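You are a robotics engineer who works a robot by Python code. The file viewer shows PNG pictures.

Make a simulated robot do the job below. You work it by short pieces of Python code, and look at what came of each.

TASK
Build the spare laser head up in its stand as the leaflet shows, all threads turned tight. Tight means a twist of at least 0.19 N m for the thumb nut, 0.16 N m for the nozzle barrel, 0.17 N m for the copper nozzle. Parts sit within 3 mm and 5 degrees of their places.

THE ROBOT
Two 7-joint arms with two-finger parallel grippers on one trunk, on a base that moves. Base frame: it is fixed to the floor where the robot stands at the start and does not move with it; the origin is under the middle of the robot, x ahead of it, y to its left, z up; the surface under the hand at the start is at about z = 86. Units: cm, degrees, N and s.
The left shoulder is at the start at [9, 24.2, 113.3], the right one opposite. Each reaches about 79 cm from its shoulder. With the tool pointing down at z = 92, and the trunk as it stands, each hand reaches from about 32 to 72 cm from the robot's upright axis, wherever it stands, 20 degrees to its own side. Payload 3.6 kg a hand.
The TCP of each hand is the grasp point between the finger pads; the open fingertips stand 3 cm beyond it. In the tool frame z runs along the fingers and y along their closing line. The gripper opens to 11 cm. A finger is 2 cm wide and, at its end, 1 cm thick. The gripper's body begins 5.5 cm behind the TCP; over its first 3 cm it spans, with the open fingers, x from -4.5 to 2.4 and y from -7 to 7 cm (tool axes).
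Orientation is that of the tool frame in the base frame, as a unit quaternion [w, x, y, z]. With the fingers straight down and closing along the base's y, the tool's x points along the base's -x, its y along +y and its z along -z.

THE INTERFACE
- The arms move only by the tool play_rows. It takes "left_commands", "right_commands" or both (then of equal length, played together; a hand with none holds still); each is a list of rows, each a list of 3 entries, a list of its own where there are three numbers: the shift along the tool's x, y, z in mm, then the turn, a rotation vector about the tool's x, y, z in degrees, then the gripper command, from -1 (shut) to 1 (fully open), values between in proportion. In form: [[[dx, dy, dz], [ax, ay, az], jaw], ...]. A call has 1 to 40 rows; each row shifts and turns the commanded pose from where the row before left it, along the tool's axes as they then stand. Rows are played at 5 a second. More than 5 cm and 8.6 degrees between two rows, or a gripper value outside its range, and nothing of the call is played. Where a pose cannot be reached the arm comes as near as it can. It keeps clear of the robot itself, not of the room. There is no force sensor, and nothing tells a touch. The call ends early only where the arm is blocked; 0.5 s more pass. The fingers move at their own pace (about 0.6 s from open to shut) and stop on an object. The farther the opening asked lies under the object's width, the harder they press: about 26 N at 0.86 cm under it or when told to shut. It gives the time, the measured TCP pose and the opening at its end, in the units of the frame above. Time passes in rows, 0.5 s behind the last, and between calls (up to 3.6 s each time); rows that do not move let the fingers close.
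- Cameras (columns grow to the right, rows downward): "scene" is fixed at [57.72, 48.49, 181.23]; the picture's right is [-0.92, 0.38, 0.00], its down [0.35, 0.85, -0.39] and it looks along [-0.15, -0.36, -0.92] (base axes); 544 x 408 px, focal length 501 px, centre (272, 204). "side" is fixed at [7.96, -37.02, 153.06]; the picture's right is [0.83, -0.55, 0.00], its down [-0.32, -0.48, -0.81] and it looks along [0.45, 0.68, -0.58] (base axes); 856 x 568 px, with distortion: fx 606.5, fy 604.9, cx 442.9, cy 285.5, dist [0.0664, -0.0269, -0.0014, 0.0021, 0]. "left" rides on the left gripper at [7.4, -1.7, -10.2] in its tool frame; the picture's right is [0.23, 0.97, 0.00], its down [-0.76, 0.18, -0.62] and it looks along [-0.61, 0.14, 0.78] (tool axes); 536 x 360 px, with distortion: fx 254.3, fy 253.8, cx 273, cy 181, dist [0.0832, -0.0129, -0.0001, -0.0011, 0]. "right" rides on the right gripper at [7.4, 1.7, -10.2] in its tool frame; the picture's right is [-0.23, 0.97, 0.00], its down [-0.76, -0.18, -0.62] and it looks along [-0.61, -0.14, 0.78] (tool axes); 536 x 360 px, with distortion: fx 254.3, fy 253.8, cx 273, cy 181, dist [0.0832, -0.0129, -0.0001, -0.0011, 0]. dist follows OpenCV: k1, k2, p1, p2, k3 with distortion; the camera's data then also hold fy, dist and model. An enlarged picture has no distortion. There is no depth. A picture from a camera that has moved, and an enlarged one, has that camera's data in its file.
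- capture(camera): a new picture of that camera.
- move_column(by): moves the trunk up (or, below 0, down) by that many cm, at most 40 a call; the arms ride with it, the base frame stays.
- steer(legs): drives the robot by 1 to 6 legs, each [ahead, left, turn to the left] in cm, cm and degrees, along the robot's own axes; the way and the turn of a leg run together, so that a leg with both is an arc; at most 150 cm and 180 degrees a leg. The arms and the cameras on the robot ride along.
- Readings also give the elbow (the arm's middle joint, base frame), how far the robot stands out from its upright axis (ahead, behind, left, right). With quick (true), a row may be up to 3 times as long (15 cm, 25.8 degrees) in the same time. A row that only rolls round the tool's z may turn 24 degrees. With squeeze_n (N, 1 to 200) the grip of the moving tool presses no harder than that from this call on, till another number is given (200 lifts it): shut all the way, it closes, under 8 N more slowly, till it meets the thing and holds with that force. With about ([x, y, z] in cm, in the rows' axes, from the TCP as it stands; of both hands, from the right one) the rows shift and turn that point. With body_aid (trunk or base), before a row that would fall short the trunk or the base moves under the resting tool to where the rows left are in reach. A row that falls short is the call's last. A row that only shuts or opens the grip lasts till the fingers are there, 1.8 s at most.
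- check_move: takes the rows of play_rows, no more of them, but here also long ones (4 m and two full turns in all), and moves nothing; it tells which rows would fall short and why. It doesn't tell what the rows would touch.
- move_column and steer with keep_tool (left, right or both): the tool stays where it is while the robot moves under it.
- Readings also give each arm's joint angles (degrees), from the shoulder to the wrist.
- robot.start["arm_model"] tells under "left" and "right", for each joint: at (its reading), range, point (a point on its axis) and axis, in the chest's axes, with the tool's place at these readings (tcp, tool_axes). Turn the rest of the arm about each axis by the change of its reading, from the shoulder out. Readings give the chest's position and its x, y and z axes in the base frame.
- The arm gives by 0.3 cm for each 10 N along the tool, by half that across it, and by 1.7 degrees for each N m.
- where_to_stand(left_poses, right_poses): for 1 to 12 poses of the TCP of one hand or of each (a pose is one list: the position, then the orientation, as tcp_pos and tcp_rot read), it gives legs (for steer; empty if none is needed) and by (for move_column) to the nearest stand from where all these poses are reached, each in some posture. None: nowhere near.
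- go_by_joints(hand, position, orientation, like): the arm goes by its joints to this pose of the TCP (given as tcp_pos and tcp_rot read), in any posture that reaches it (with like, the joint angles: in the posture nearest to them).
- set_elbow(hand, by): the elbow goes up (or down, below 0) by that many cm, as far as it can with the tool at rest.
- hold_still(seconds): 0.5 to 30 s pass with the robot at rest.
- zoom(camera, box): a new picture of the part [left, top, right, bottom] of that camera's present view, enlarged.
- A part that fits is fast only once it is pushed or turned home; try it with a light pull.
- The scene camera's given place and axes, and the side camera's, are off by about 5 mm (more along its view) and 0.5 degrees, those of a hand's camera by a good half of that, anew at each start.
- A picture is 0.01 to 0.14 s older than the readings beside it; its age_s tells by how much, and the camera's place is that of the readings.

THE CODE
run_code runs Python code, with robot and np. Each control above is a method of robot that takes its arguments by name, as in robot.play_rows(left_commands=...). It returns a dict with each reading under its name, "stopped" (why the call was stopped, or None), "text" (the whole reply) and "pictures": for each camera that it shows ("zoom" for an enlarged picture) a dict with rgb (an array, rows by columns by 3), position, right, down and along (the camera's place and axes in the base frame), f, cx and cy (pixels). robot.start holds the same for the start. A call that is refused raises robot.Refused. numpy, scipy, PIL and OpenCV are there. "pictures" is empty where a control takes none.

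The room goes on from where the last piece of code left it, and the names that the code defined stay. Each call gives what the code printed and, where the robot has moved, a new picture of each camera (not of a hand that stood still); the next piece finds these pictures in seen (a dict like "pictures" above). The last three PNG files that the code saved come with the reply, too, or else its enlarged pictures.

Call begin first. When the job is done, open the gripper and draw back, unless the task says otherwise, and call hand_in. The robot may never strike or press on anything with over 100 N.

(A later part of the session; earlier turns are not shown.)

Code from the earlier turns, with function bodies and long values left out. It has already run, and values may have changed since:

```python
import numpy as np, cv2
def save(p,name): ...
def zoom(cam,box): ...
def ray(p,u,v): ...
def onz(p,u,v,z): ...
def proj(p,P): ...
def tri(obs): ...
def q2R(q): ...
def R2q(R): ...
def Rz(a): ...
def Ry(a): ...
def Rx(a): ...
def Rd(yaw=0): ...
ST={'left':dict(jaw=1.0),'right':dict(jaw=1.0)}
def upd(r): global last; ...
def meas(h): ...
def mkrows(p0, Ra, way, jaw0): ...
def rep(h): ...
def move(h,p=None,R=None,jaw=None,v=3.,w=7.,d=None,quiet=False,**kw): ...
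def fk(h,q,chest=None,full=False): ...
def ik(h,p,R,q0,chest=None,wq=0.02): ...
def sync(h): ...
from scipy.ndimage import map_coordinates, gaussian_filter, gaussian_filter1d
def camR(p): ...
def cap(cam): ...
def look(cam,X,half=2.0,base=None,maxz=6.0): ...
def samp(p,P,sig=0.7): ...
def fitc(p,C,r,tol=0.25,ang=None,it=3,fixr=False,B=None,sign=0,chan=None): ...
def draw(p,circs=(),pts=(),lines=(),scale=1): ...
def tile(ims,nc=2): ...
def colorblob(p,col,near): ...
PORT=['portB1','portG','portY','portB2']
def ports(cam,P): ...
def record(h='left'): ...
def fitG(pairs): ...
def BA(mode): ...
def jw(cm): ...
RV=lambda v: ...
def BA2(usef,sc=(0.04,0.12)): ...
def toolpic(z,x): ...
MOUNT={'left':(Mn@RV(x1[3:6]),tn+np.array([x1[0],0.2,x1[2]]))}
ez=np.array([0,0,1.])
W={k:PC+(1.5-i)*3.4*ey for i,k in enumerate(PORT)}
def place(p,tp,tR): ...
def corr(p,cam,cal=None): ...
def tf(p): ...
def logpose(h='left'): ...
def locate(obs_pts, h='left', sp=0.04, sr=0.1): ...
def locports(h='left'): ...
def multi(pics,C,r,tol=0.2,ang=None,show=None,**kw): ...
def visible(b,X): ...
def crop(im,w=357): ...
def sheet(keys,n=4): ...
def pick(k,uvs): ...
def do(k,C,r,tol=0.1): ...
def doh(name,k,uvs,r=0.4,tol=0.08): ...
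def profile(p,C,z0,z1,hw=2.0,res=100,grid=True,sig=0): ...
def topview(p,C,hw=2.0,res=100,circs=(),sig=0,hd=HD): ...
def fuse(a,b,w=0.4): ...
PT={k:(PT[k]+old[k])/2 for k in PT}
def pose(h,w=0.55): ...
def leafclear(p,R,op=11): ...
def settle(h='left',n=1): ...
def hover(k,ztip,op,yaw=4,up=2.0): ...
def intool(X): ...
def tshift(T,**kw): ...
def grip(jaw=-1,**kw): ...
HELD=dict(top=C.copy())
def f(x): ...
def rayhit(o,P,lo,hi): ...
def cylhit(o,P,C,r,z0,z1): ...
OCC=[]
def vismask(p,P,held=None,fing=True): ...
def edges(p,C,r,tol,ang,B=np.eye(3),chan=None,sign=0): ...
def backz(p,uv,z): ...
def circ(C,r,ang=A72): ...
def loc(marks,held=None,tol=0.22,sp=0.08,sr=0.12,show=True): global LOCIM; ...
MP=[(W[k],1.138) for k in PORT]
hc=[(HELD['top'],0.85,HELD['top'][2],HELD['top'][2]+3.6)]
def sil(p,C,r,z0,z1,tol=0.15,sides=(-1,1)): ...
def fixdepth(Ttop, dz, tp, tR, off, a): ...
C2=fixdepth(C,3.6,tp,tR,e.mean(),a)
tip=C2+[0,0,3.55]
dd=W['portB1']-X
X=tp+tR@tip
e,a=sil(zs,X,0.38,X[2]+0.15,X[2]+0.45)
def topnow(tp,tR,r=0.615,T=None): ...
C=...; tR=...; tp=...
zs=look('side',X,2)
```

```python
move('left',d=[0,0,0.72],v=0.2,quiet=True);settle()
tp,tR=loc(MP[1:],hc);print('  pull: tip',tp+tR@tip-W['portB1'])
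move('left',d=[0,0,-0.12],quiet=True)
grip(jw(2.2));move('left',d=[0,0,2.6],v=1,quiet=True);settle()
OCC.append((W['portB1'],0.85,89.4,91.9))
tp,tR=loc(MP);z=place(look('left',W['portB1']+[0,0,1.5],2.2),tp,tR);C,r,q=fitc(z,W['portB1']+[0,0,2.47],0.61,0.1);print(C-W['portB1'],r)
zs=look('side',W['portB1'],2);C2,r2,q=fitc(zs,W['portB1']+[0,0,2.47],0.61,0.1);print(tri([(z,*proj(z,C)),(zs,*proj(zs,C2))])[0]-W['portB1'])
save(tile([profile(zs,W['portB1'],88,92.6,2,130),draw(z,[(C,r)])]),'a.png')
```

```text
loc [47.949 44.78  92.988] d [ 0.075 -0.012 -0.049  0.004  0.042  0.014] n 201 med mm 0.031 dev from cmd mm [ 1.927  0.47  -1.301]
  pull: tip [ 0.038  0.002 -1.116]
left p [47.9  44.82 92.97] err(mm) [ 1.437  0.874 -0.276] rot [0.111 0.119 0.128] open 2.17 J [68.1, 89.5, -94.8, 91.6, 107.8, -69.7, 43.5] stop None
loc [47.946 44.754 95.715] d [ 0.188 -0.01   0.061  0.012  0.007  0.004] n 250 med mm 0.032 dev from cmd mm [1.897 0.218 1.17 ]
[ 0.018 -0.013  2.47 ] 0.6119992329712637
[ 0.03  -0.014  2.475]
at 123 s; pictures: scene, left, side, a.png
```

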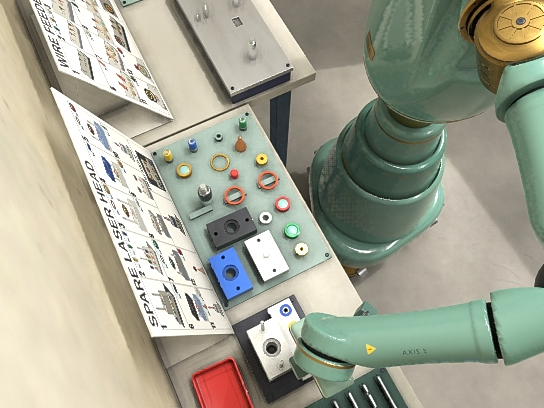

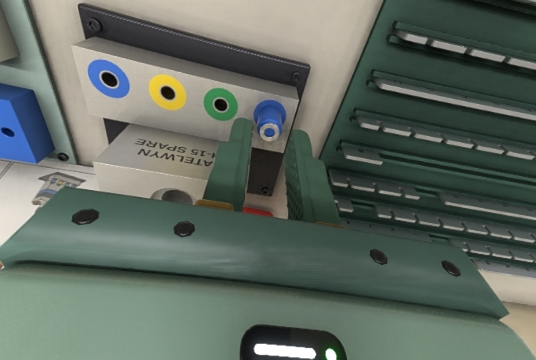

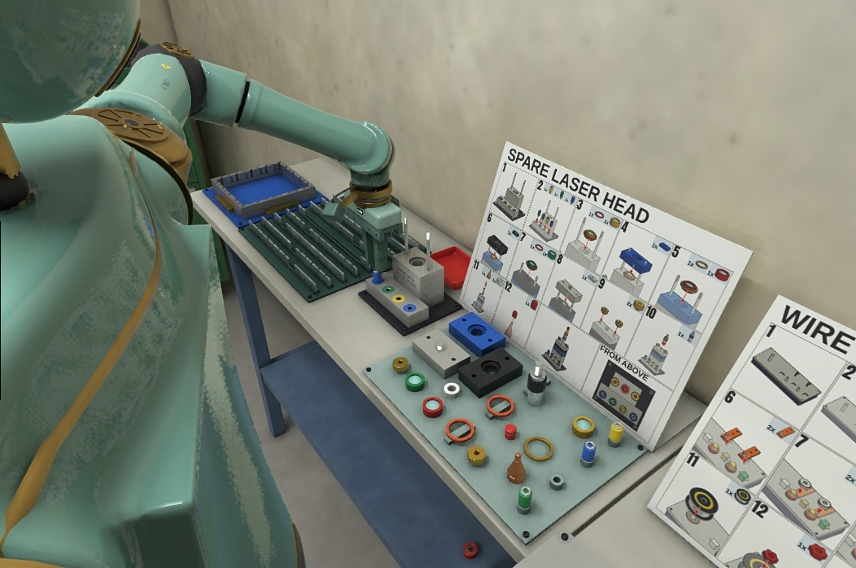

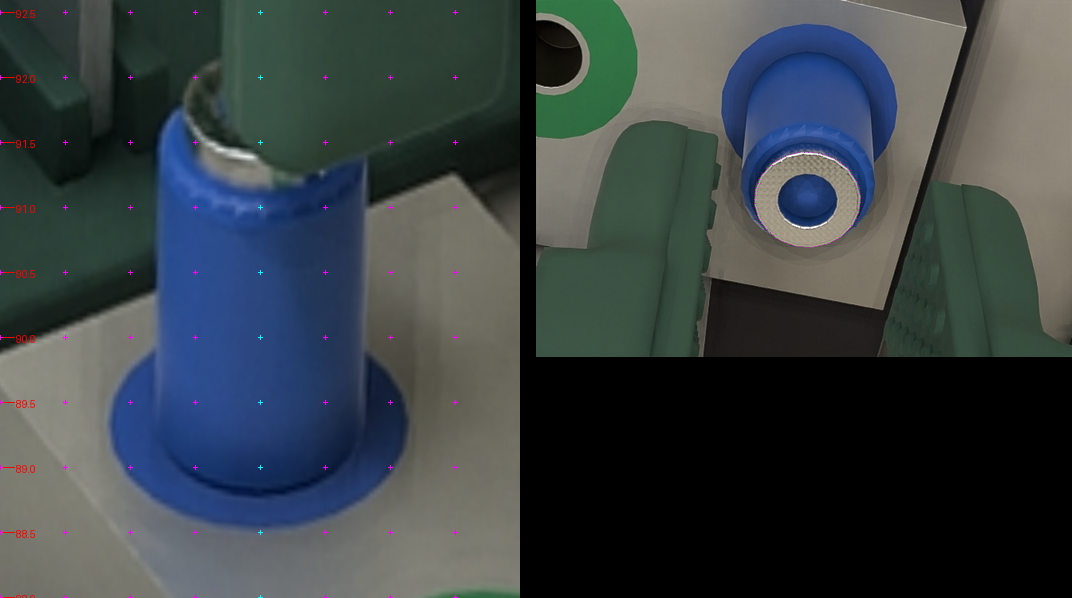

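```python
def byradius(z,T,r,tol=0.12):
    c=MOUNT['left'][1]
    for i in range(2):
        C,r_,q=fitc(z,T,r,tol/(1+i));T=c+(C-c)*r/r_
    return T
def pickfit(k):
    hover(k,88.55,2.6,up=2.6)
    z=look('left',PT[k],2.0);T=byradius(tf(z),intool(PT[k]),0.61,0.15);print('hover',T,intool(PT[k]))
    assert np.linalg.norm(T-intool(PT[k]))<0.4
    tshift([T[0],T[1],T[2]-1.25],v=1,quiet=True);settle()
    T=byradius(tf(look('left',PT[k],2.0)),np.array([0,0,1.25]),0.61,0.15);print('low',T)
    if abs(T[1])>0.06 or abs(T[0])>0.12: tshift([T[0],T[1],0],quiet=True);T[:2]=0
    grip()
    move('left',d=[0,0,1.5],v=0.5,quiet=True);move('left',np.r_[ST['left']['p'][:2],104],quiet=True);settle()
    p,R=pose('left');HELD['top']=byradius(tf(look('left',p+R@T,2)),np.array([T[0],0,T[2]]),0.61);print('held',HELD['top'])
def overport(port):
    global tip,hc,tp,tR
    tip=HELD['top']+[0,0,3.57];hc=[(HELD['top'],0.85,HELD['top'][2],HELD['top'][2]+3.6)]
    pt=W[port]+[-0.15,0,0.7]-Rd(4)@tip
    move('left',[pt[0]-1.5,pt[1],104],Rd(4),quiet=True);move('left',pt+[-1.5,0,2.5],v=2,quiet=True);move('left',pt+[0,0,2.5],v=1,quiet=True);move('left',pt,v=1,quiet=True);settle()
    for i in range(3):
        tp,tR=loc(MARKS(),hc);X=tp+tR@tip;dd=W[port]+[0,0,0.3]-X;print('  off',-dd)
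        if np.linalg.norm(dd[:2])<0.03 and abs(dd[2])<0.12: break
        move('left',d=dd*[0.85,0.85,1],quiet=True);settle()
    tp,tR=loc(MARKS(),hc);X=tp+tR@tip
    zs=look('side',X,2);e,a=sil(zs,X,0.4,X[2]+0.12,X[2]+0.4);print('side',e,e.mean(),'off',X-W[port])
    save(tile([profile(zs,W[port],88,92,2,100),look('left',W[port]+[0,0,1],2)['rgb']]),'a.png')
DONEP=['portB1']
def MARKS(): return [(W[k],1.138) for k in PORT]+[(W[k]+[0,0,2.47],0.61) for k in DONEP]
move('left',d=[-1.5,0,1],quiet=True);move('left',np.r_[ST['left']['p'][:2],104],quiet=True)
pickfit('fitG');overport('portG')
```

```text
left p [41.48 -4.7  94.15] err(mm) [0.628 1.561 0.   ] rot [0.111 0.119 0.128] open 2.56 J [72.0, 25.8, -91.2, 101.0, 99.4, -100.6, 129.4] stop None
hover [ 0.157 -0.123  3.711] [ 0.036 -0.088  3.968]
low [-0.106  0.019  1.412]
left p [41.3  -4.79 91.66] err(mm) [ 0.306  2.    -0.291] rot [0.225 0.123 0.128] open 1.48 J [69.1, 25.0, -90.8, 99.1, 96.1, -99.5, 128.2] stop None
held [-0.016 -0.013  1.32 ]
loc [48.188 41.36  94.903] d [ 0.15  -0.051 -0.039  0.025  0.004  0.004] n 207 med mm 0.024 dev from cmd mm [ 1.769 -0.529 -0.418]
  off [ 0.021 -0.046  0.358]
loc [48.124 41.397 94.547] d [ 0.133 -0.016 -0.013  0.031  0.011  0.004] n 198 med mm 0.03 dev from cmd mm [ 1.316 -0.549 -0.389]
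  off [-0.043 -0.008  0.003]
loc [48.124 41.4   94.567] d [ 0.111 -0.021  0.002  0.024  0.014  0.01 ] n 200 med mm 0.029 dev from cmd mm [ 0.951 -0.584 -0.167]
  off [-0.043 -0.005  0.022]
loc [48.125 41.4   94.563] d [ 0.095 -0.018  0.008  0.016  0.016  0.021] n 200 med mm 0.025 dev from cmd mm [ 0.591 -0.637  0.02 ]
side [-0.347  0.459] 0.0564151457908732 off [-0.043 -0.007  0.319]
at 145 s; pictures: scene, left, side, a.png
```

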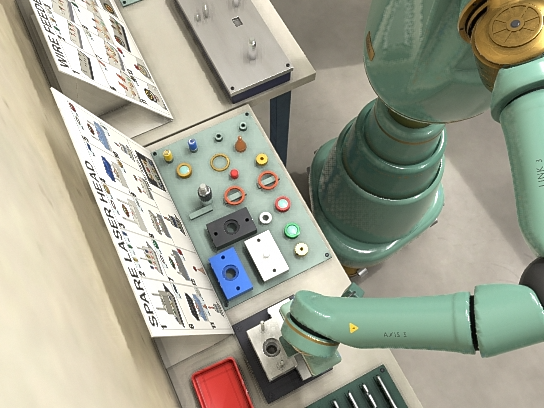

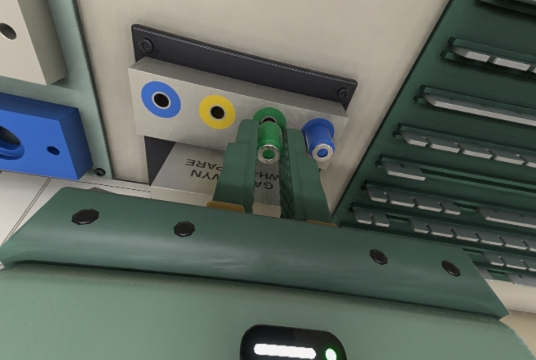

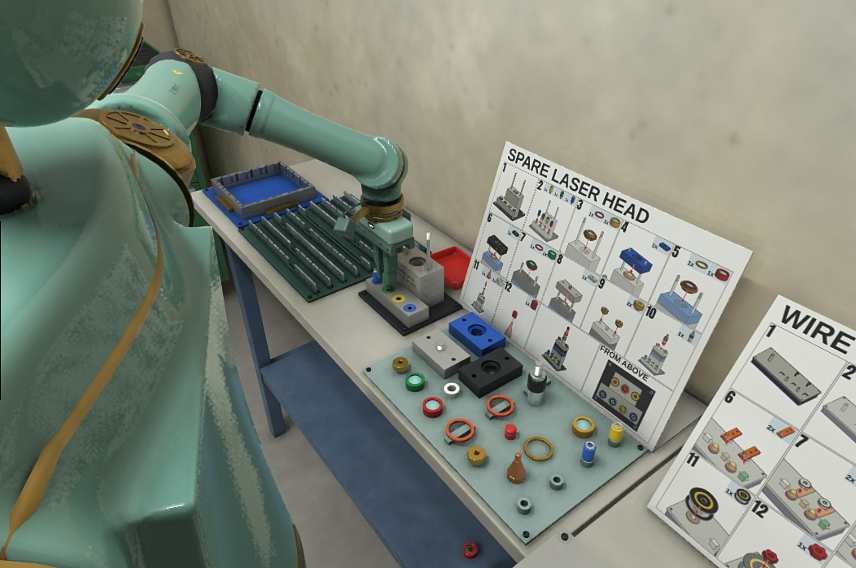

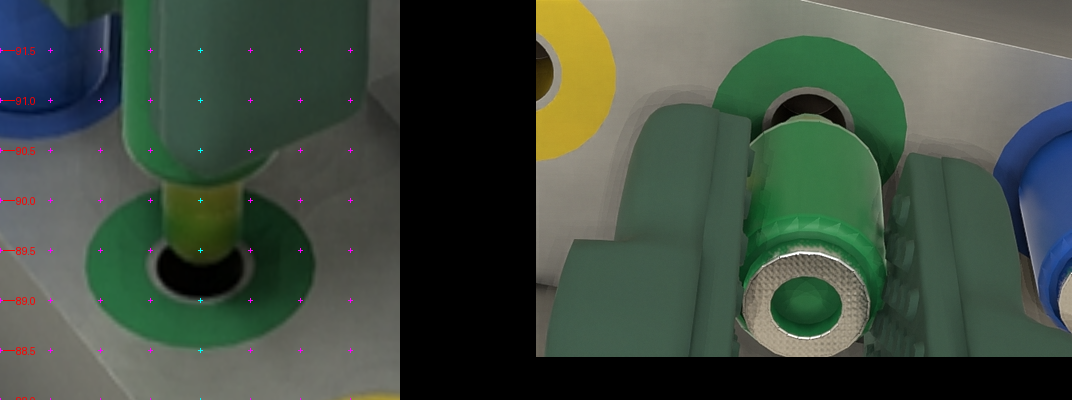

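```python
def pushfit(port):
    global tp,tR
    zs=[]
    move('left',d=[0,0,-0.7],v=0.2,quiet=True);settle();tp,tR=loc(MARKS(),hc);h=(tp+tR@tip-W[port]);print('  tip',h)
    assert h[2]<-0.1
    move('left',d=[0,0,-(h[2]+1.11)-0.45+(tp[2]-ST['left']['p'][2])],v=0.2,quiet=True);settle();tp,tR=loc(MARKS(),hc);h1=(tp+tR@tip-W[port]);print('  tip',h1)
    move('left',d=[0,0,-0.2],quiet=True);settle();tp,tR=loc(MARKS(),hc);h2=(tp+tR@tip-W[port]);print('  tip',h2)
    assert abs(h2[2]-h1[2])<0.04
    dev=tp[2]-ST['left']['p'][2]
    move('left',d=[0,0,dev+0.13],v=0.2,quiet=True);settle();tp,tR=loc(MARKS(),hc);print('  pull',tp+tR@tip-W[port])
    move('left',d=[0,0,-0.13],quiet=True)
    grip(jw(2.2));move('left',d=[0,0,3],v=1,quiet=True);settle()
    OCC.append((W[port],0.85,89.4,91.8))
    tp,tR=loc(MARKS());z=place(look('left',W[port]+[0,0,1.5],2.2),tp,tR);C,r,q=fitc(z,W[port]+[0,0,2.47],0.61,0.1);print('seated',C-W[port],r)
    zs=look('side',W[port],2)
    save(tile([profile(zs,W[port],88,92.6,2,80),draw(z,[(C,r)])]),'b.png');DONEP.append(port)
    move('left',d=[-1.5,0,1],quiet=True);move('left',np.r_[ST['left']['p'][:2],104],quiet=True)
pushfit('portG')
def pickfit(k):
    hover(k,88.55,2.6,up=2.6)
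    z=look('left',PT[k],2.0);C,r,q=fitc(z,np.r_[PT[k][:2],90.25],0.61,0.2);T=intool(C);print('hover',T,r)
    assert np.linalg.norm(T-intool(PT[k]))<0.4
    tshift([T[0],T[1],T[2]-1.25],v=1,quiet=True);settle()
    C,r,q=fitc(look('left',PT[k],2.0),C,0.61,0.15);T=intool(C);print('low',T,r)
    if abs(T[1])>0.08 or abs(T[0])>0.15: tshift([T[0],T[1],0],quiet=True);T[:2]=0
    grip()
    move('left',d=[0,0,1.5],v=0.5,quiet=True);move('left',np.r_[ST['left']['p'][:2],104],quiet=True);settle()
    p,R=pose('left');HELD['top'],r,q=fitc(tf(look('left',p+R@T,2)),np.array([T[0],0,T[2]]),0.61,0.15);print('held',HELD['top'],r)
pickfit('fitY');overport('portY')
```

```text
loc [48.128 41.381 94.001] d [ 0.005 -0.092  0.063  0.006  0.035  0.009] n 187 med mm 0.026 dev from cmd mm [ 0.621 -0.827  1.394]
  tip [-0.041 -0.021 -0.244]
loc [48.138 41.391 93.24 ] d [ 0.168 -0.049 -0.1    0.045  0.004 -0.042] n 174 med mm 0.019 dev from cmd mm [ 0.726 -0.719  5.555]
  tip [-0.052 -0.019 -1.005]
loc [48.132 41.382 93.236] d [ 0.162 -0.058 -0.104  0.036  0.004 -0.013] n 174 med mm 0.025 dev from cmd mm [ 0.657 -0.809  7.519]
  tip [-0.049 -0.018 -1.008]
loc [48.12  41.389 93.245] d [ 0.106 -0.067 -0.107  0.014  0.023  0.026] n 174 med mm 0.026 dev from cmd mm [ 0.537 -0.745 -1.219]
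  pull [-0.049 -0.018 -1.   ]
left p [48.11 41.46 93.2 ] err(mm) [ 0.441 -0.033 -0.364] rot [ 0.004 -0.115  0.013] open 2.14 J [63.1, 88.3, -88.1, 96.5, 105.2, -71.7, 51.0] stop None
loc [48.211 41.393 96.165] d [ 0.143 -0.057 -0.112 -0.028 -0.018  0.099] n 229 med mm 0.027 dev from cmd mm [ 1.448 -0.703 -0.714]
seated [ 0.024 -0.01   2.47 ] 0.6130686035105498
left p [58.37 -3.81 94.05] err(mm) [ 0.04  -1.087 -1.   ] rot [ 0.004 -0.115  0.013] open 2.54 J [72.8, 17.0, -79.7, 58.2, 100.8, -99.0, 92.8] stop None
hover [0.082 0.172 3.845] 0.6114839081135893
low [-0.027 -0.016  1.319] 0.6071471470454616
left p [58.23 -3.58 91.59] err(mm) [-0.426 -0.451  0.349] rot [ 0.004 -0.115  0.013] open 1.44 J [70.5, 15.9, -79.8, 55.4, 98.0, -95.7, 90.0] stop None
held [-0.019  0.002  1.319] 0.6081181332271028
loc [48.384 37.992 94.929] d [ 0.113  0.022 -0.062 -0.004 -0.084 -0.032] n 224 med mm 0.041 dev from cmd mm [ 1.367 -0.141 -0.139]
  off [-0.017 -0.015  0.386]
loc [48.468 37.947 94.501] d [ 0.053 -0.073 -0.052 -0.032 -0.063 -0.031] n 219 med mm 0.04 dev from cmd mm [ 2.066 -0.72  -0.562]
  off [ 0.066 -0.062 -0.042]
loc [48.356 38.016 94.599] d [ 0.082 -0.06  -0.022 -0.029 -0.063 -0.017] n 214 med mm 0.042 dev from cmd mm [ 1.508 -0.556  0.001]
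  off [-0.046  0.007  0.056]
loc [48.399 38.006 94.538] d [ 0.063  0.009 -0.003 -0.02  -0.067 -0.021] n 215 med mm 0.041 dev from cmd mm [ 1.544 -0.603 -0.043]
side [-0.434  0.365] -0.03460728041811251 off [-0.003 -0.003  0.296]
at 175 s; pictures: scene, left, side, b.png, a.png
```

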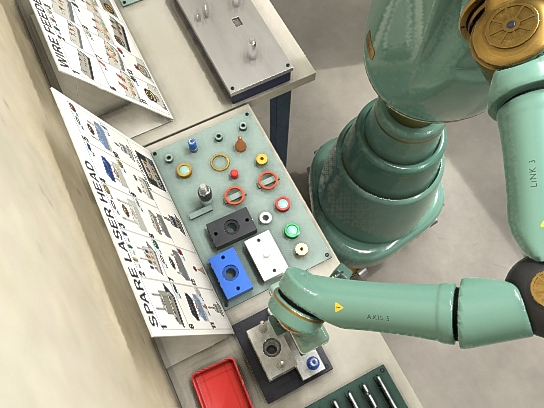

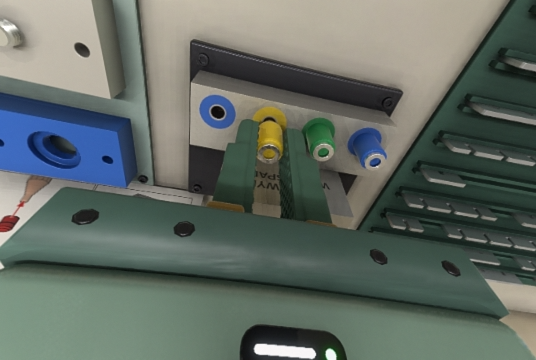

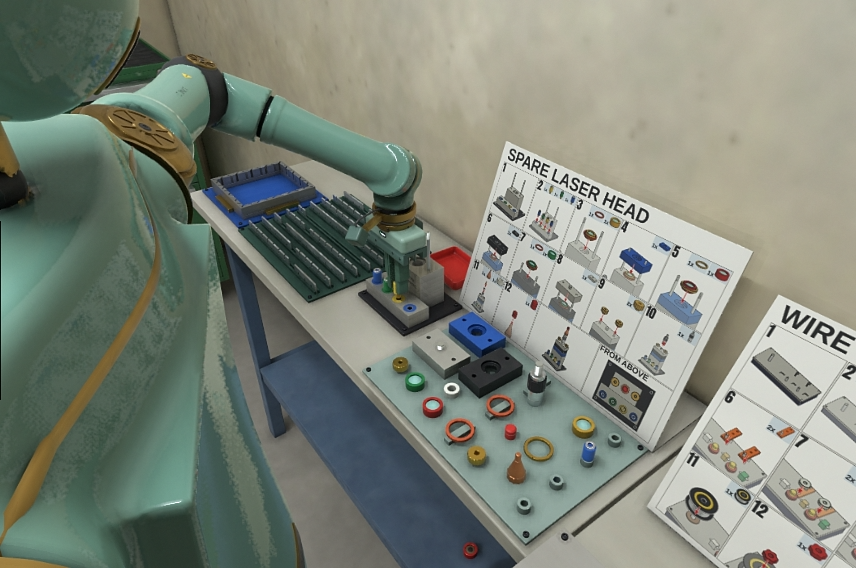

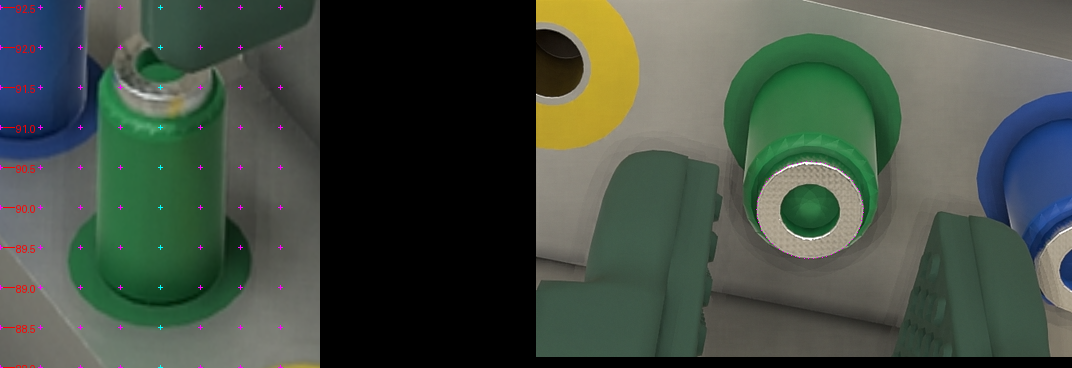

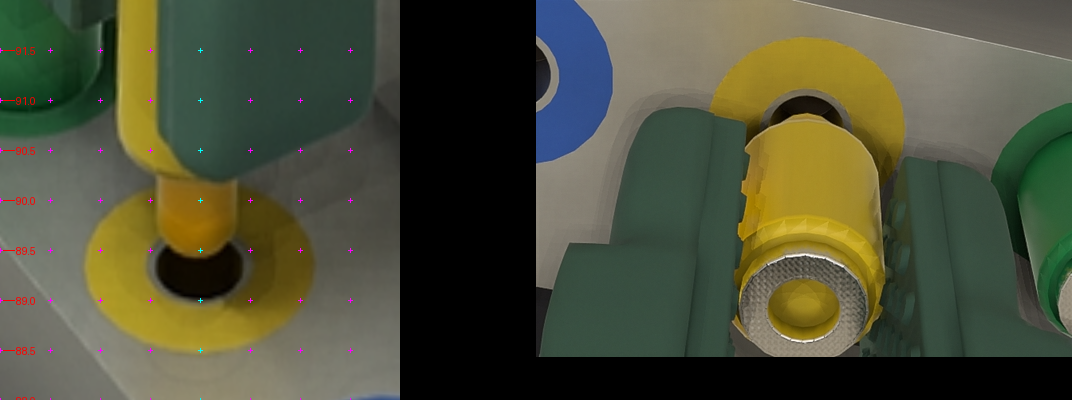

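```python
pushfit('portY')
pickfit('fitB2');overport('portB2')
```

```text
loc [48.448 38.015 93.907] d [-0.072 -0.035 -0.083 -0.024 -0.067 -0.014] n 206 med mm 0.044 dev from cmd mm [ 2.031 -0.51   0.645]
  tip [ 0.037  0.006 -0.336]
loc [48.436 38.017 93.108] d [ 0.026 -0.033 -0.112 -0.03  -0.081  0.005] n 192 med mm 0.045 dev from cmd mm [ 1.914 -0.491  4.251]
  tip [ 0.036  0.008 -1.135]
loc [48.444 38.02  93.101] d [ 0.034 -0.04  -0.119 -0.074 -0.108 -0.009] n 192 med mm 0.043 dev from cmd mm [ 1.996 -0.457  6.18 ]
  tip [ 0.037  0.007 -1.142]
loc [48.436 38.014 93.102] d [ 0.095 -0.049 -0.123 -0.117 -0.076  0.014] n 192 med mm 0.045 dev from cmd mm [ 1.918 -0.521 -1.286]
  pull [ 0.04   0.008 -1.141]
left p [48.45 38.12 93.04] err(mm) [ 2.055  0.542 -0.609] rot [0.115 0.004 0.013] open 2.16 J [56.5, 85.3, -80.5, 99.3, 102.6, -74.2, 58.0] stop None
loc [48.374 38.119 96.172] d [ 0.038  0.029  0.033 -0.039 -0.052 -0.003] n 238 med mm 0.041 dev from cmd mm [1.294 0.535 0.713]
seated [-0.01   0.002  2.47 ] 0.611324337808448
left p [52.88 -4.1  93.88] err(mm) [ 0.028 -0.226 -2.7  ] rot [0.115 0.004 0.013] open 2.58 J [70.6, 22.0, -81.4, 75.4, 100.5, -101.4, 105.9] stop None
hover [0.118 0.079 3.752] 0.609029322435151
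low [-0.073 -0.068  1.421] 0.6105661569453302
left p [52.83 -4.06 91.65] err(mm) [ 0.764 -0.527  0.016] rot [0.115 0.004 0.013] open 1.45 J [68.1, 21.2, -81.5, 73.0, 97.3, -98.3, 103.3] stop None
held [-0.048  0.003  1.421] 0.6148348384135729
loc [48.551 34.612 95.061] d [ 0.054 -0.026 -0.02  -0.191 -0.07   0.007] n 277 med mm 0.058 dev from cmd mm [0.95  0.006 0.157]
  off [-0.049 -0.011  0.416]
loc [48.548 34.629 94.649] d [-0.039  0.004  0.025 -0.167 -0.053  0.029] n 268 med mm 0.057 dev from cmd mm [0.497 0.093 0.196]
  off [-0.054  0.009  0.004]
loc [48.578 34.632 94.615] d [-0.046  0.005  0.014 -0.184 -0.054  0.035] n 271 med mm 0.057 dev from cmd mm [ 0.342  0.202 -0.111]
  off [-0.024  0.011 -0.031]
loc [48.579 34.633 94.615] d [-0.046  0.005  0.014 -0.189 -0.048  0.035] n 271 med mm 0.056 dev from cmd mm [ 0.348  0.206 -0.107]
side [-0.398  0.391] -0.0035716743343309765 off [-0.023  0.011  0.27 ]
at 203 s; pictures: scene, left, side, b.png, a.png
```

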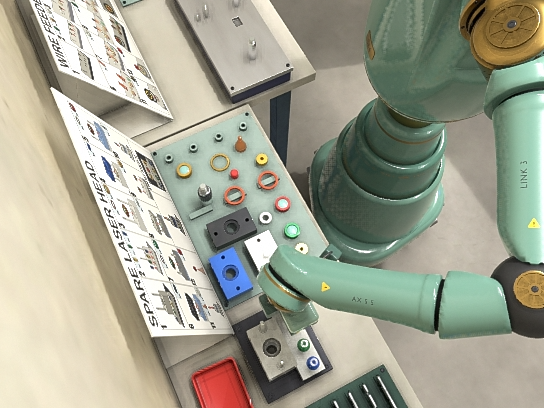

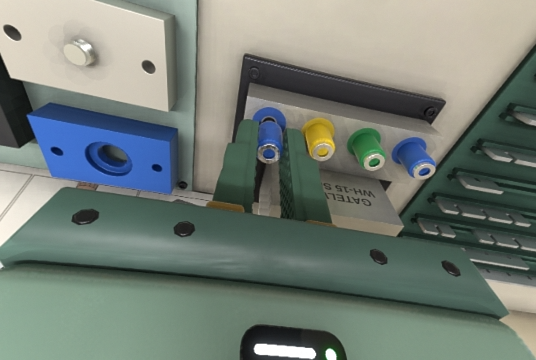

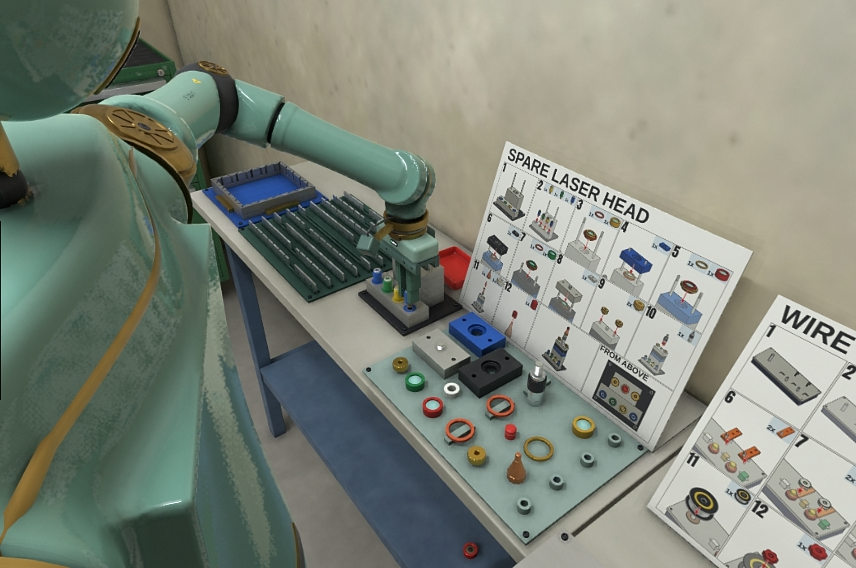

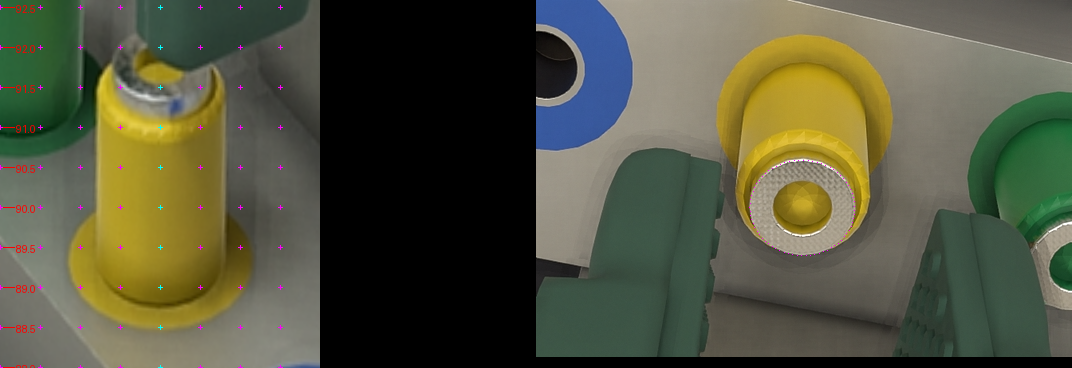

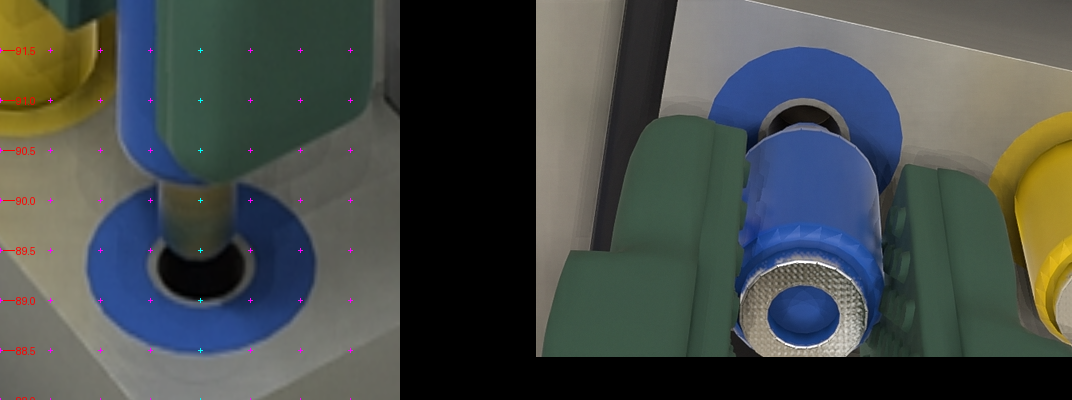

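```python
pushfit('portB2')
ZT=86.6
hover('lensGold',ZT+0.7,4.2,up=2.0)
z=look('left',PT['lensGold'],2.4)
X=np.r_[PT['lensGold'][:2],87.9]
for r0 in (1.02,1.42): 
    C,r,q=fitc(z,X,r0,0.09);print(C,r,intool(C))
save(tile([topview(z,C,2,130,(1.02,1.42,1.5)),z['rgb']]),'a.png')
```

```text
loc [48.616 34.616 94.035] d [ 0.025 -0.072  0.063 -0.157 -0.058  0.032] n 265 med mm 0.058 dev from cmd mm [0.725 0.044 1.09 ]
  tip [ 0.015 -0.003 -0.311]
loc [48.614 34.618 93.214] d [ 0.114  0.008  0.024 -0.167 -0.133  0.045] n 255 med mm 0.061 dev from cmd mm [0.702 0.064 4.285]
  tip [ 0.01  -0.007 -1.132]
loc [48.609 34.605 93.208] d [ 0.119  0.005  0.018 -0.232 -0.128  0.013] n 255 med mm 0.063 dev from cmd mm [ 0.657 -0.071  6.229]
  tip [ 0.014 -0.006 -1.137]
loc [48.618 34.617 93.213] d [ 0.092  0.006 -0.044 -0.201 -0.095 -0.015] n 255 med mm 0.061 dev from cmd mm [ 0.738  0.047 -1.255]
  pull [ 0.014 -0.006 -1.133]
left p [48.73 34.58 93.23] err(mm) [ 1.862 -0.32   0.219] rot [0.111 0.119 0.013] open 2.15 J [57.4, 82.1, -79.6, 101.8, 101.2, -77.6, 65.1] stop None
loc [48.635 34.656 96.192] d [ 0.05   0.013 -0.028 -0.179 -0.069  0.025] n 292 med mm 0.061 dev from cmd mm [ 0.916  0.444 -0.161]
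seated [-0.005  0.001  2.47 ] 0.6153912725965145
left p [56.34  0.24 92.21] err(mm) [ 0.177  0.206 -0.9  ] rot [0.107 0.233 0.013] open 4.16 J [69.6, 25.9, -80.3, 70.4, 99.6, -97.8, 95.7] stop None
[56.22   0.227 87.9  ] 1.0143404476053797 [ 0.102 -0.001  4.351]
[56.243  0.267 87.9  ] 1.4535253873041512 [0.077 0.037 4.351]
at 218 s; pictures: scene, left, side, b.png, a.png
```

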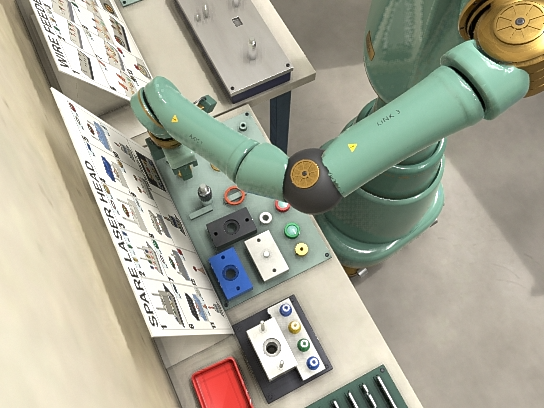

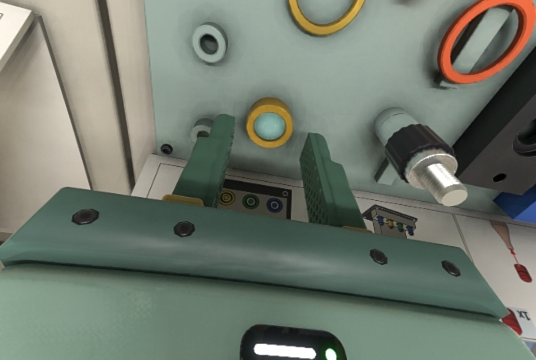

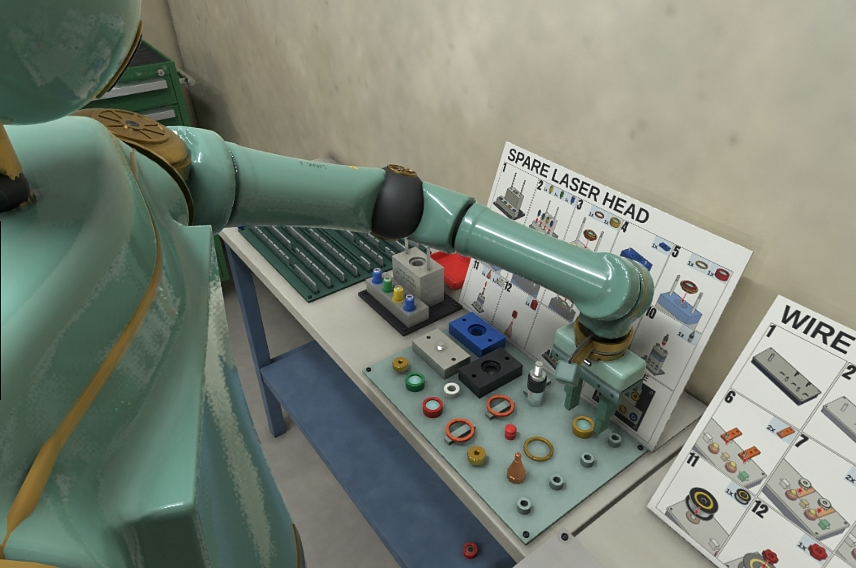

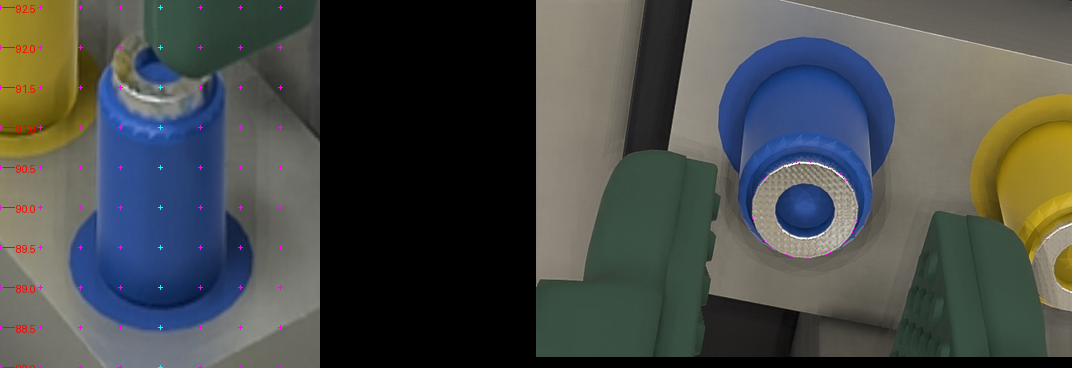

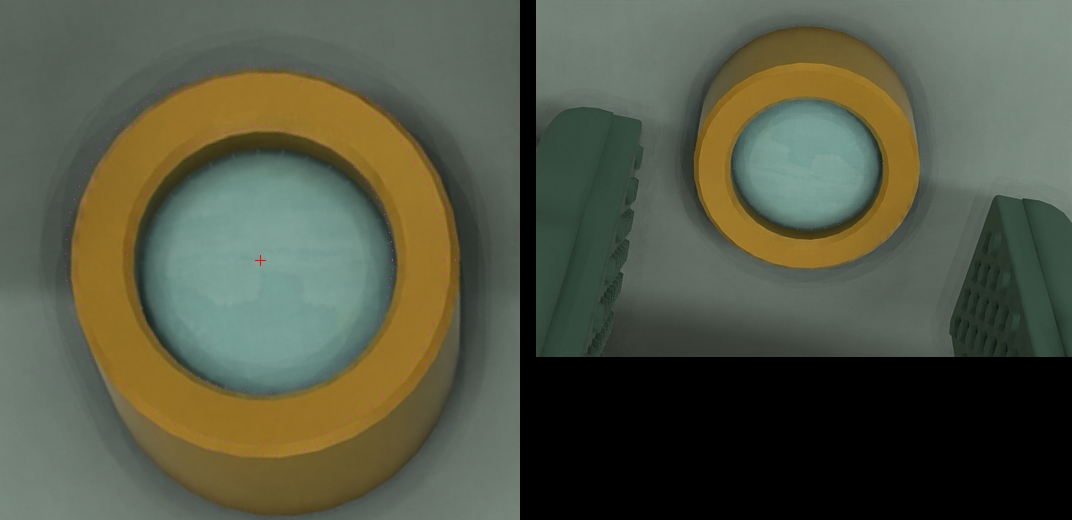

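```python
def picklens(k,z):
    X=np.r_[PT[k][:2],87.83]
    C,r,q=fitc(z,X,1.01,0.2);C,r,q=fitc(z,C,1.01,0.07);T=intool(C);print('hover',T,r);assert abs(r-1.01)<0.04
    tshift([T[0],T[1],T[2]-2.47],v=1,quiet=True);settle()
    z=look('left',C,2.2);C,r,q=fitc(z,C,1.01,0.12);T=intool(C);print('low',T,r)
    if abs(T[0])>0.12: tshift([T[0],T[1],0],quiet=True);T[:2]=0
    grip()
    move('left',d=[0,0,1.0],v=0.5,quiet=True);move('left',np.r_[ST['left']['p'][:2],100],quiet=True);settle()
    p,R=pose('left');z=tf(look('left',p+R@T,2.2));T,r,q=fitc(z,np.array([T[0],0,T[2]]),1.01,0.15);T,r,q=fitc(z,T,1.01,0.06);HELD['top']=T;print('held',T,r)
    return z
zh=picklens('lensGold',z)
YL=-86
def tostand(ptool,yaw,zsafe=108):
    move('left',np.r_[ST['left']['p'][:2],max(zsafe,ST['left']['p'][2])],quiet=True)
    move('left',[50,np.clip(ST['left']['p'][1]+10,-10,30),ST['left']['p'][2]],quiet=True)
    move('left',np.r_[ptool[:2],ST['left']['p'][2]],Rd(yaw),quiet=True);move('left',ptool,v=1.5,quiet=True);settle();rep('left')
bot=HELD['top']+[0,0,1.25]
tostand(W['pocket']+[-0.1,0,2.0]-Rd(YL)@bot,YL)
OCC=[(W[k],0.85,89.4,91.8) for k in PORT]+[(W[k],0.36,94.1,101.6) for k in('postL','postR')]
hc=[(HELD['top'],1.56,HELD['top'][2]-.1,HELD['top'][2]+1.35)]
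MS=[(W[k]+[0,0,2.47],0.612) for k in PORT]
tp,tR=loc(MS+[(W['pocket'],1.55),(W['postL'],0.198),(W['postR'],0.198)],hc)
save(tile(LOCIM+[draw(zh,[(HELD['top'],1.01),(bot,1.5)])],3),'a.png')
X=tp+tR@bot;print(X-W['pocket'])
zs=look('side',X,2);save(draw(zs,[(X,1.5),(W['pocket'],1.55)],scale=1.5),'b.png')
```

```text
hover [0.068 0.006 4.421] 1.018980153511127
low [ 0.005 -0.049  2.525] 1.0213894987823242
left p [56.43  0.3  90.36] err(mm) [1.757 0.791 0.107] rot [0.107 0.233 0.013] open 2.86 J [67.8, 24.8, -80.3, 67.9, 97.3, -95.4, 93.5] stop None
held [0.019 0.007 2.525] 1.0221767046540229
left p [53.71 40.2  99.95] err(mm) [1.317 1.367 0.448] rot [-0.006  0.162  0.212] open 2.86 J [57.0, 82.4, -65.3, 89.3, 113.4, -93.1, -34.0] stop None
loc [53.661 40.122 99.974] d [ 0.01  -0.016  0.044 -0.     0.186  0.24 ] n 325 med mm 0.07 dev from cmd mm [0.829 0.59  0.692]
[-0.035  0.059  2.069]
at 230 s; pictures: scene, left, side, a.png, b.png
```

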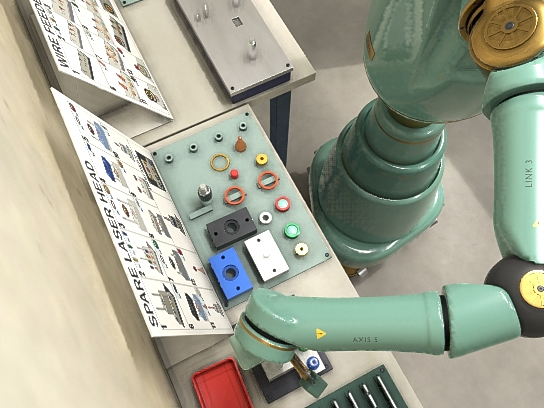

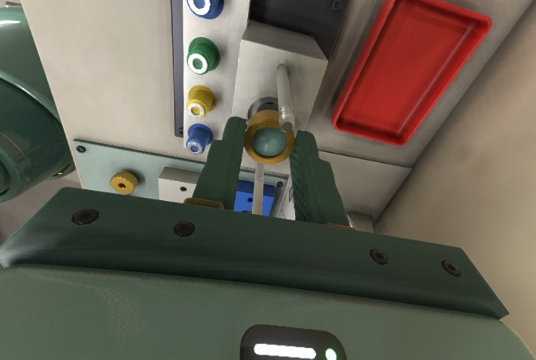

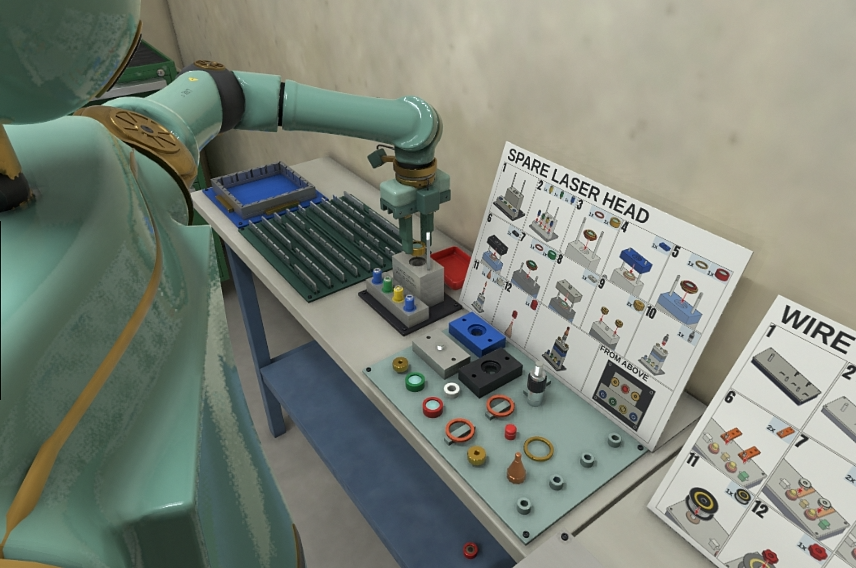

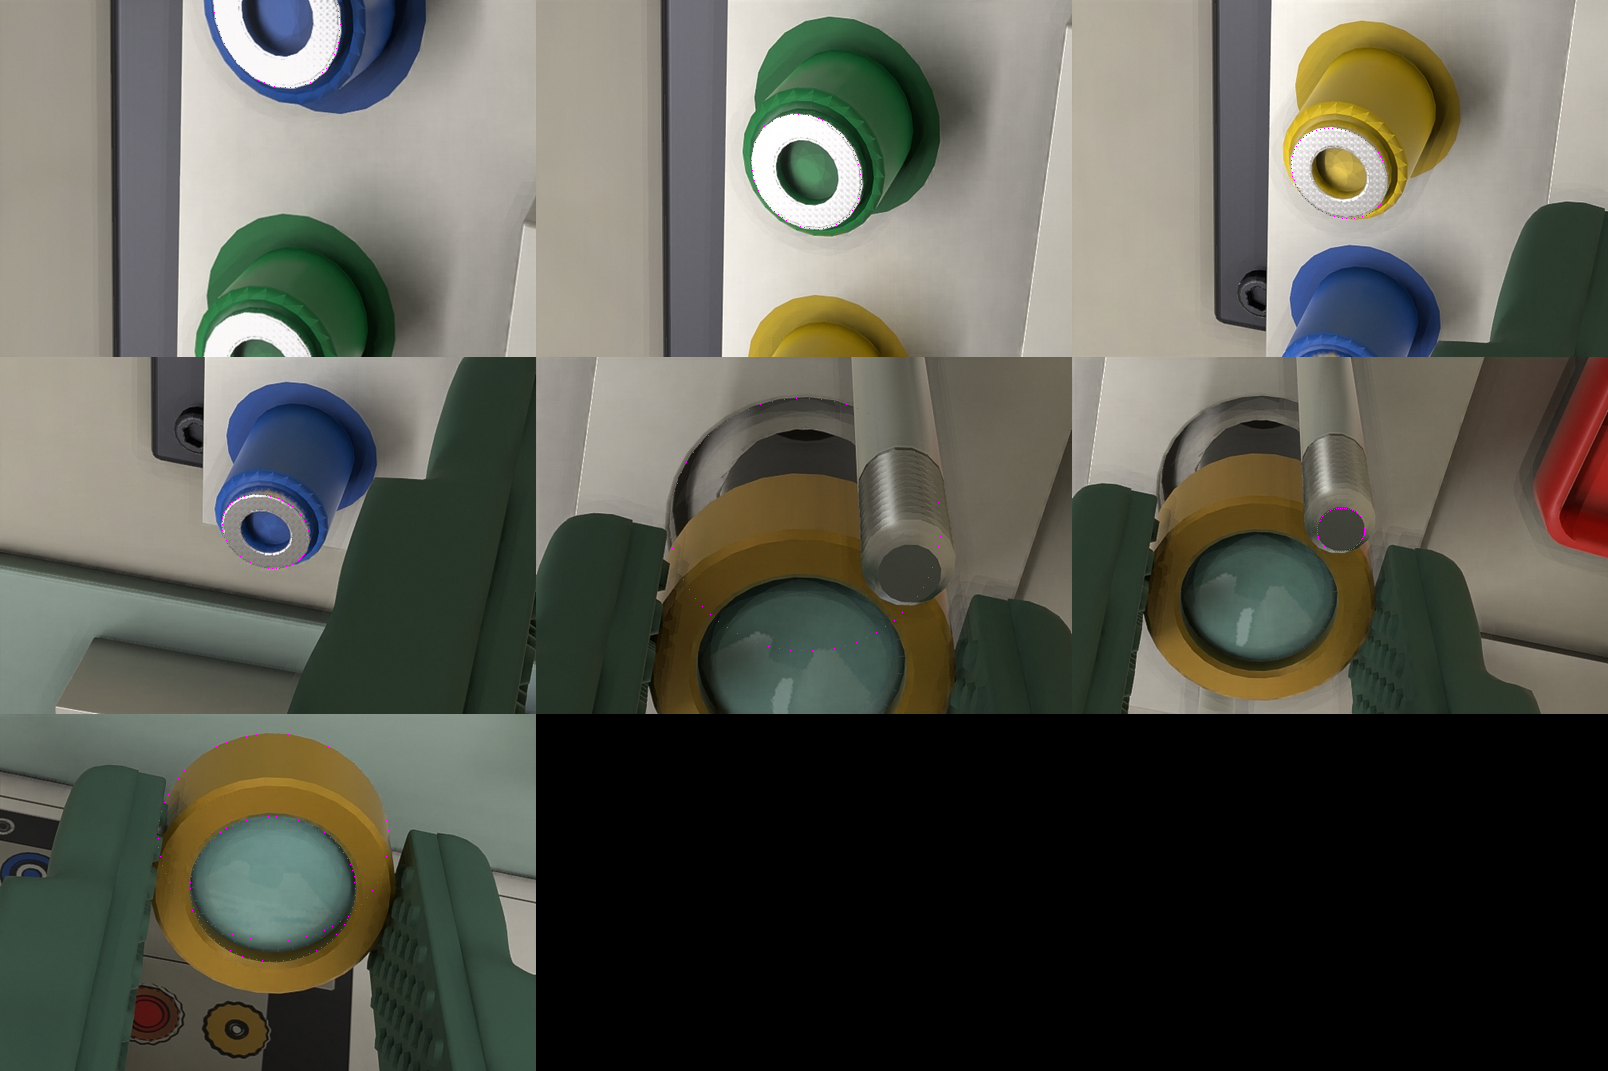

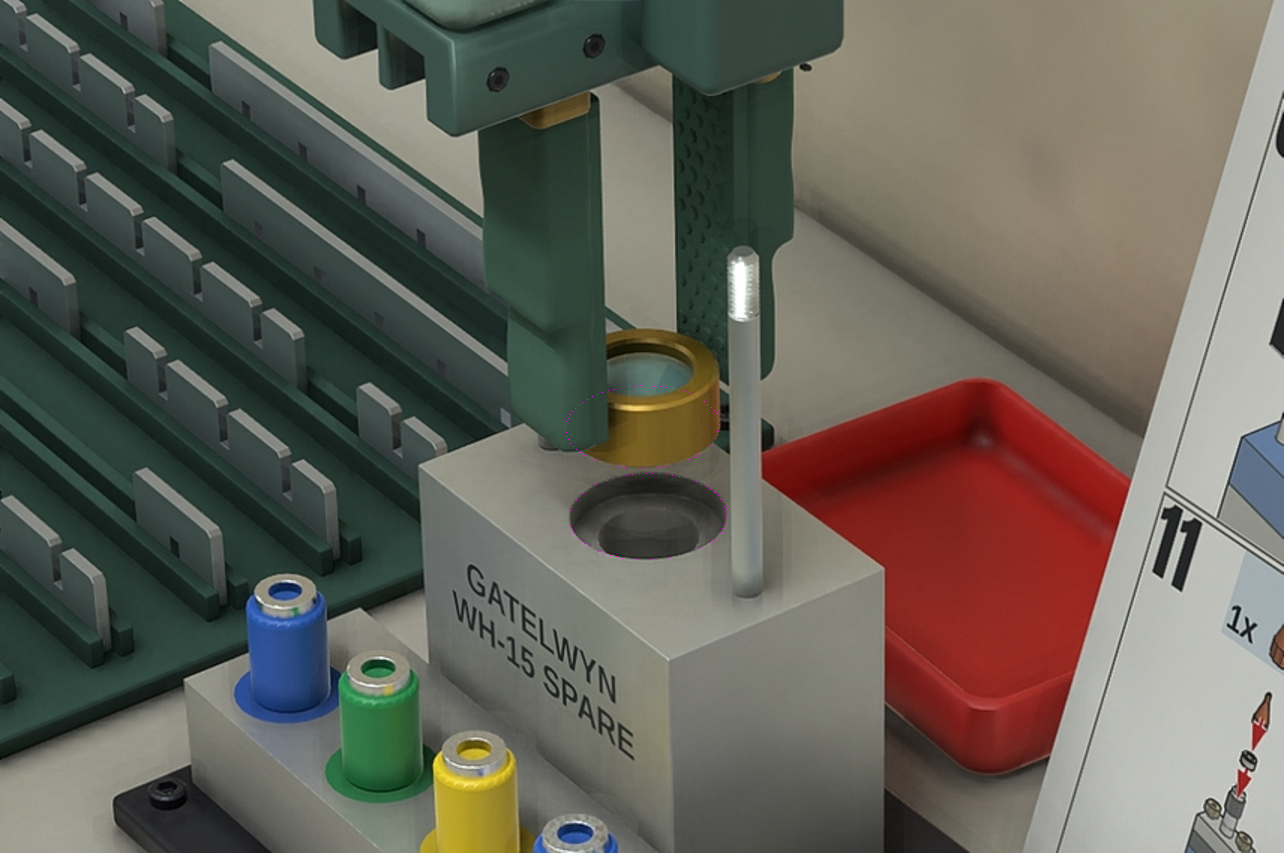

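```python
def align(T,Xt,marks,held,n=4,tolxy=0.025,tolz=0.1):
    global tp,tR
    for i in range(n+1):
        tp,tR=loc(marks,held,show=False);dd=np.array(Xt)-(tp+tR@T);print('  off',-dd)
        if (np.linalg.norm(dd[:2])<tolxy and abs(dd[2])<tolz) or i==n: break
        assert np.linalg.norm(dd[:2])<0.5
        move('left',d=dd*[0.8,0.8,1],v=0.7,quiet=True);settle()
    return -dd
def lower(T,Xt,marks,held,steps,v=0.15):
    global tp,tR
    for dz in steps:
        move('left',d=[0,0,-dz],v=v,quiet=True);settle()
        tp,tR=loc(marks,held,show=False);print('  at',tp+tR@T-Xt,'dev mm',10*(tp-ST['left']['p']))
MA=MS+[(W['postL'],0.198),(W['postR'],0.198)]
bot=HELD['top']+[0,0,1.32]
align(bot,W['pocket']+[0,0,0.25],MA+[(W['pocket'],1.55)],hc)
zs=look('side',W['pocket'],2);X=tp+tR@(bot-[0,0,.07]);im0=draw(zs,[(X,1.5)])[150:420,250:600]
lower(bot,W['pocket'],MA,hc,[0.3,0.25,0.2])
zs=look('side',W['pocket'],2);save(tile([cv2.resize(im0,None,fx=2,fy=2),cv2.resize(zs['rgb'][150:420,250:600],None,fx=2,fy=2)]),'a.png')
```

```text
off [-0.035  0.059  1.749]
  off [-0.057  0.075 -0.008]
  off [ 0.048 -0.072  0.022]
  off [ 0.026  0.076 -0.029]
  off [ 0.011 -0.023  0.033]
  at [ 0.016 -0.123  0.014] dev mm [ 1.191 -0.109  1.179]
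  at [-0.008 -0.078 -0.177] dev mm [0.942 0.326 1.764]
  at [ 0.003 -0.048 -0.473] dev mm [1.105 0.598 0.807]
at 236 s; pictures: scene, left, side, a.png
```

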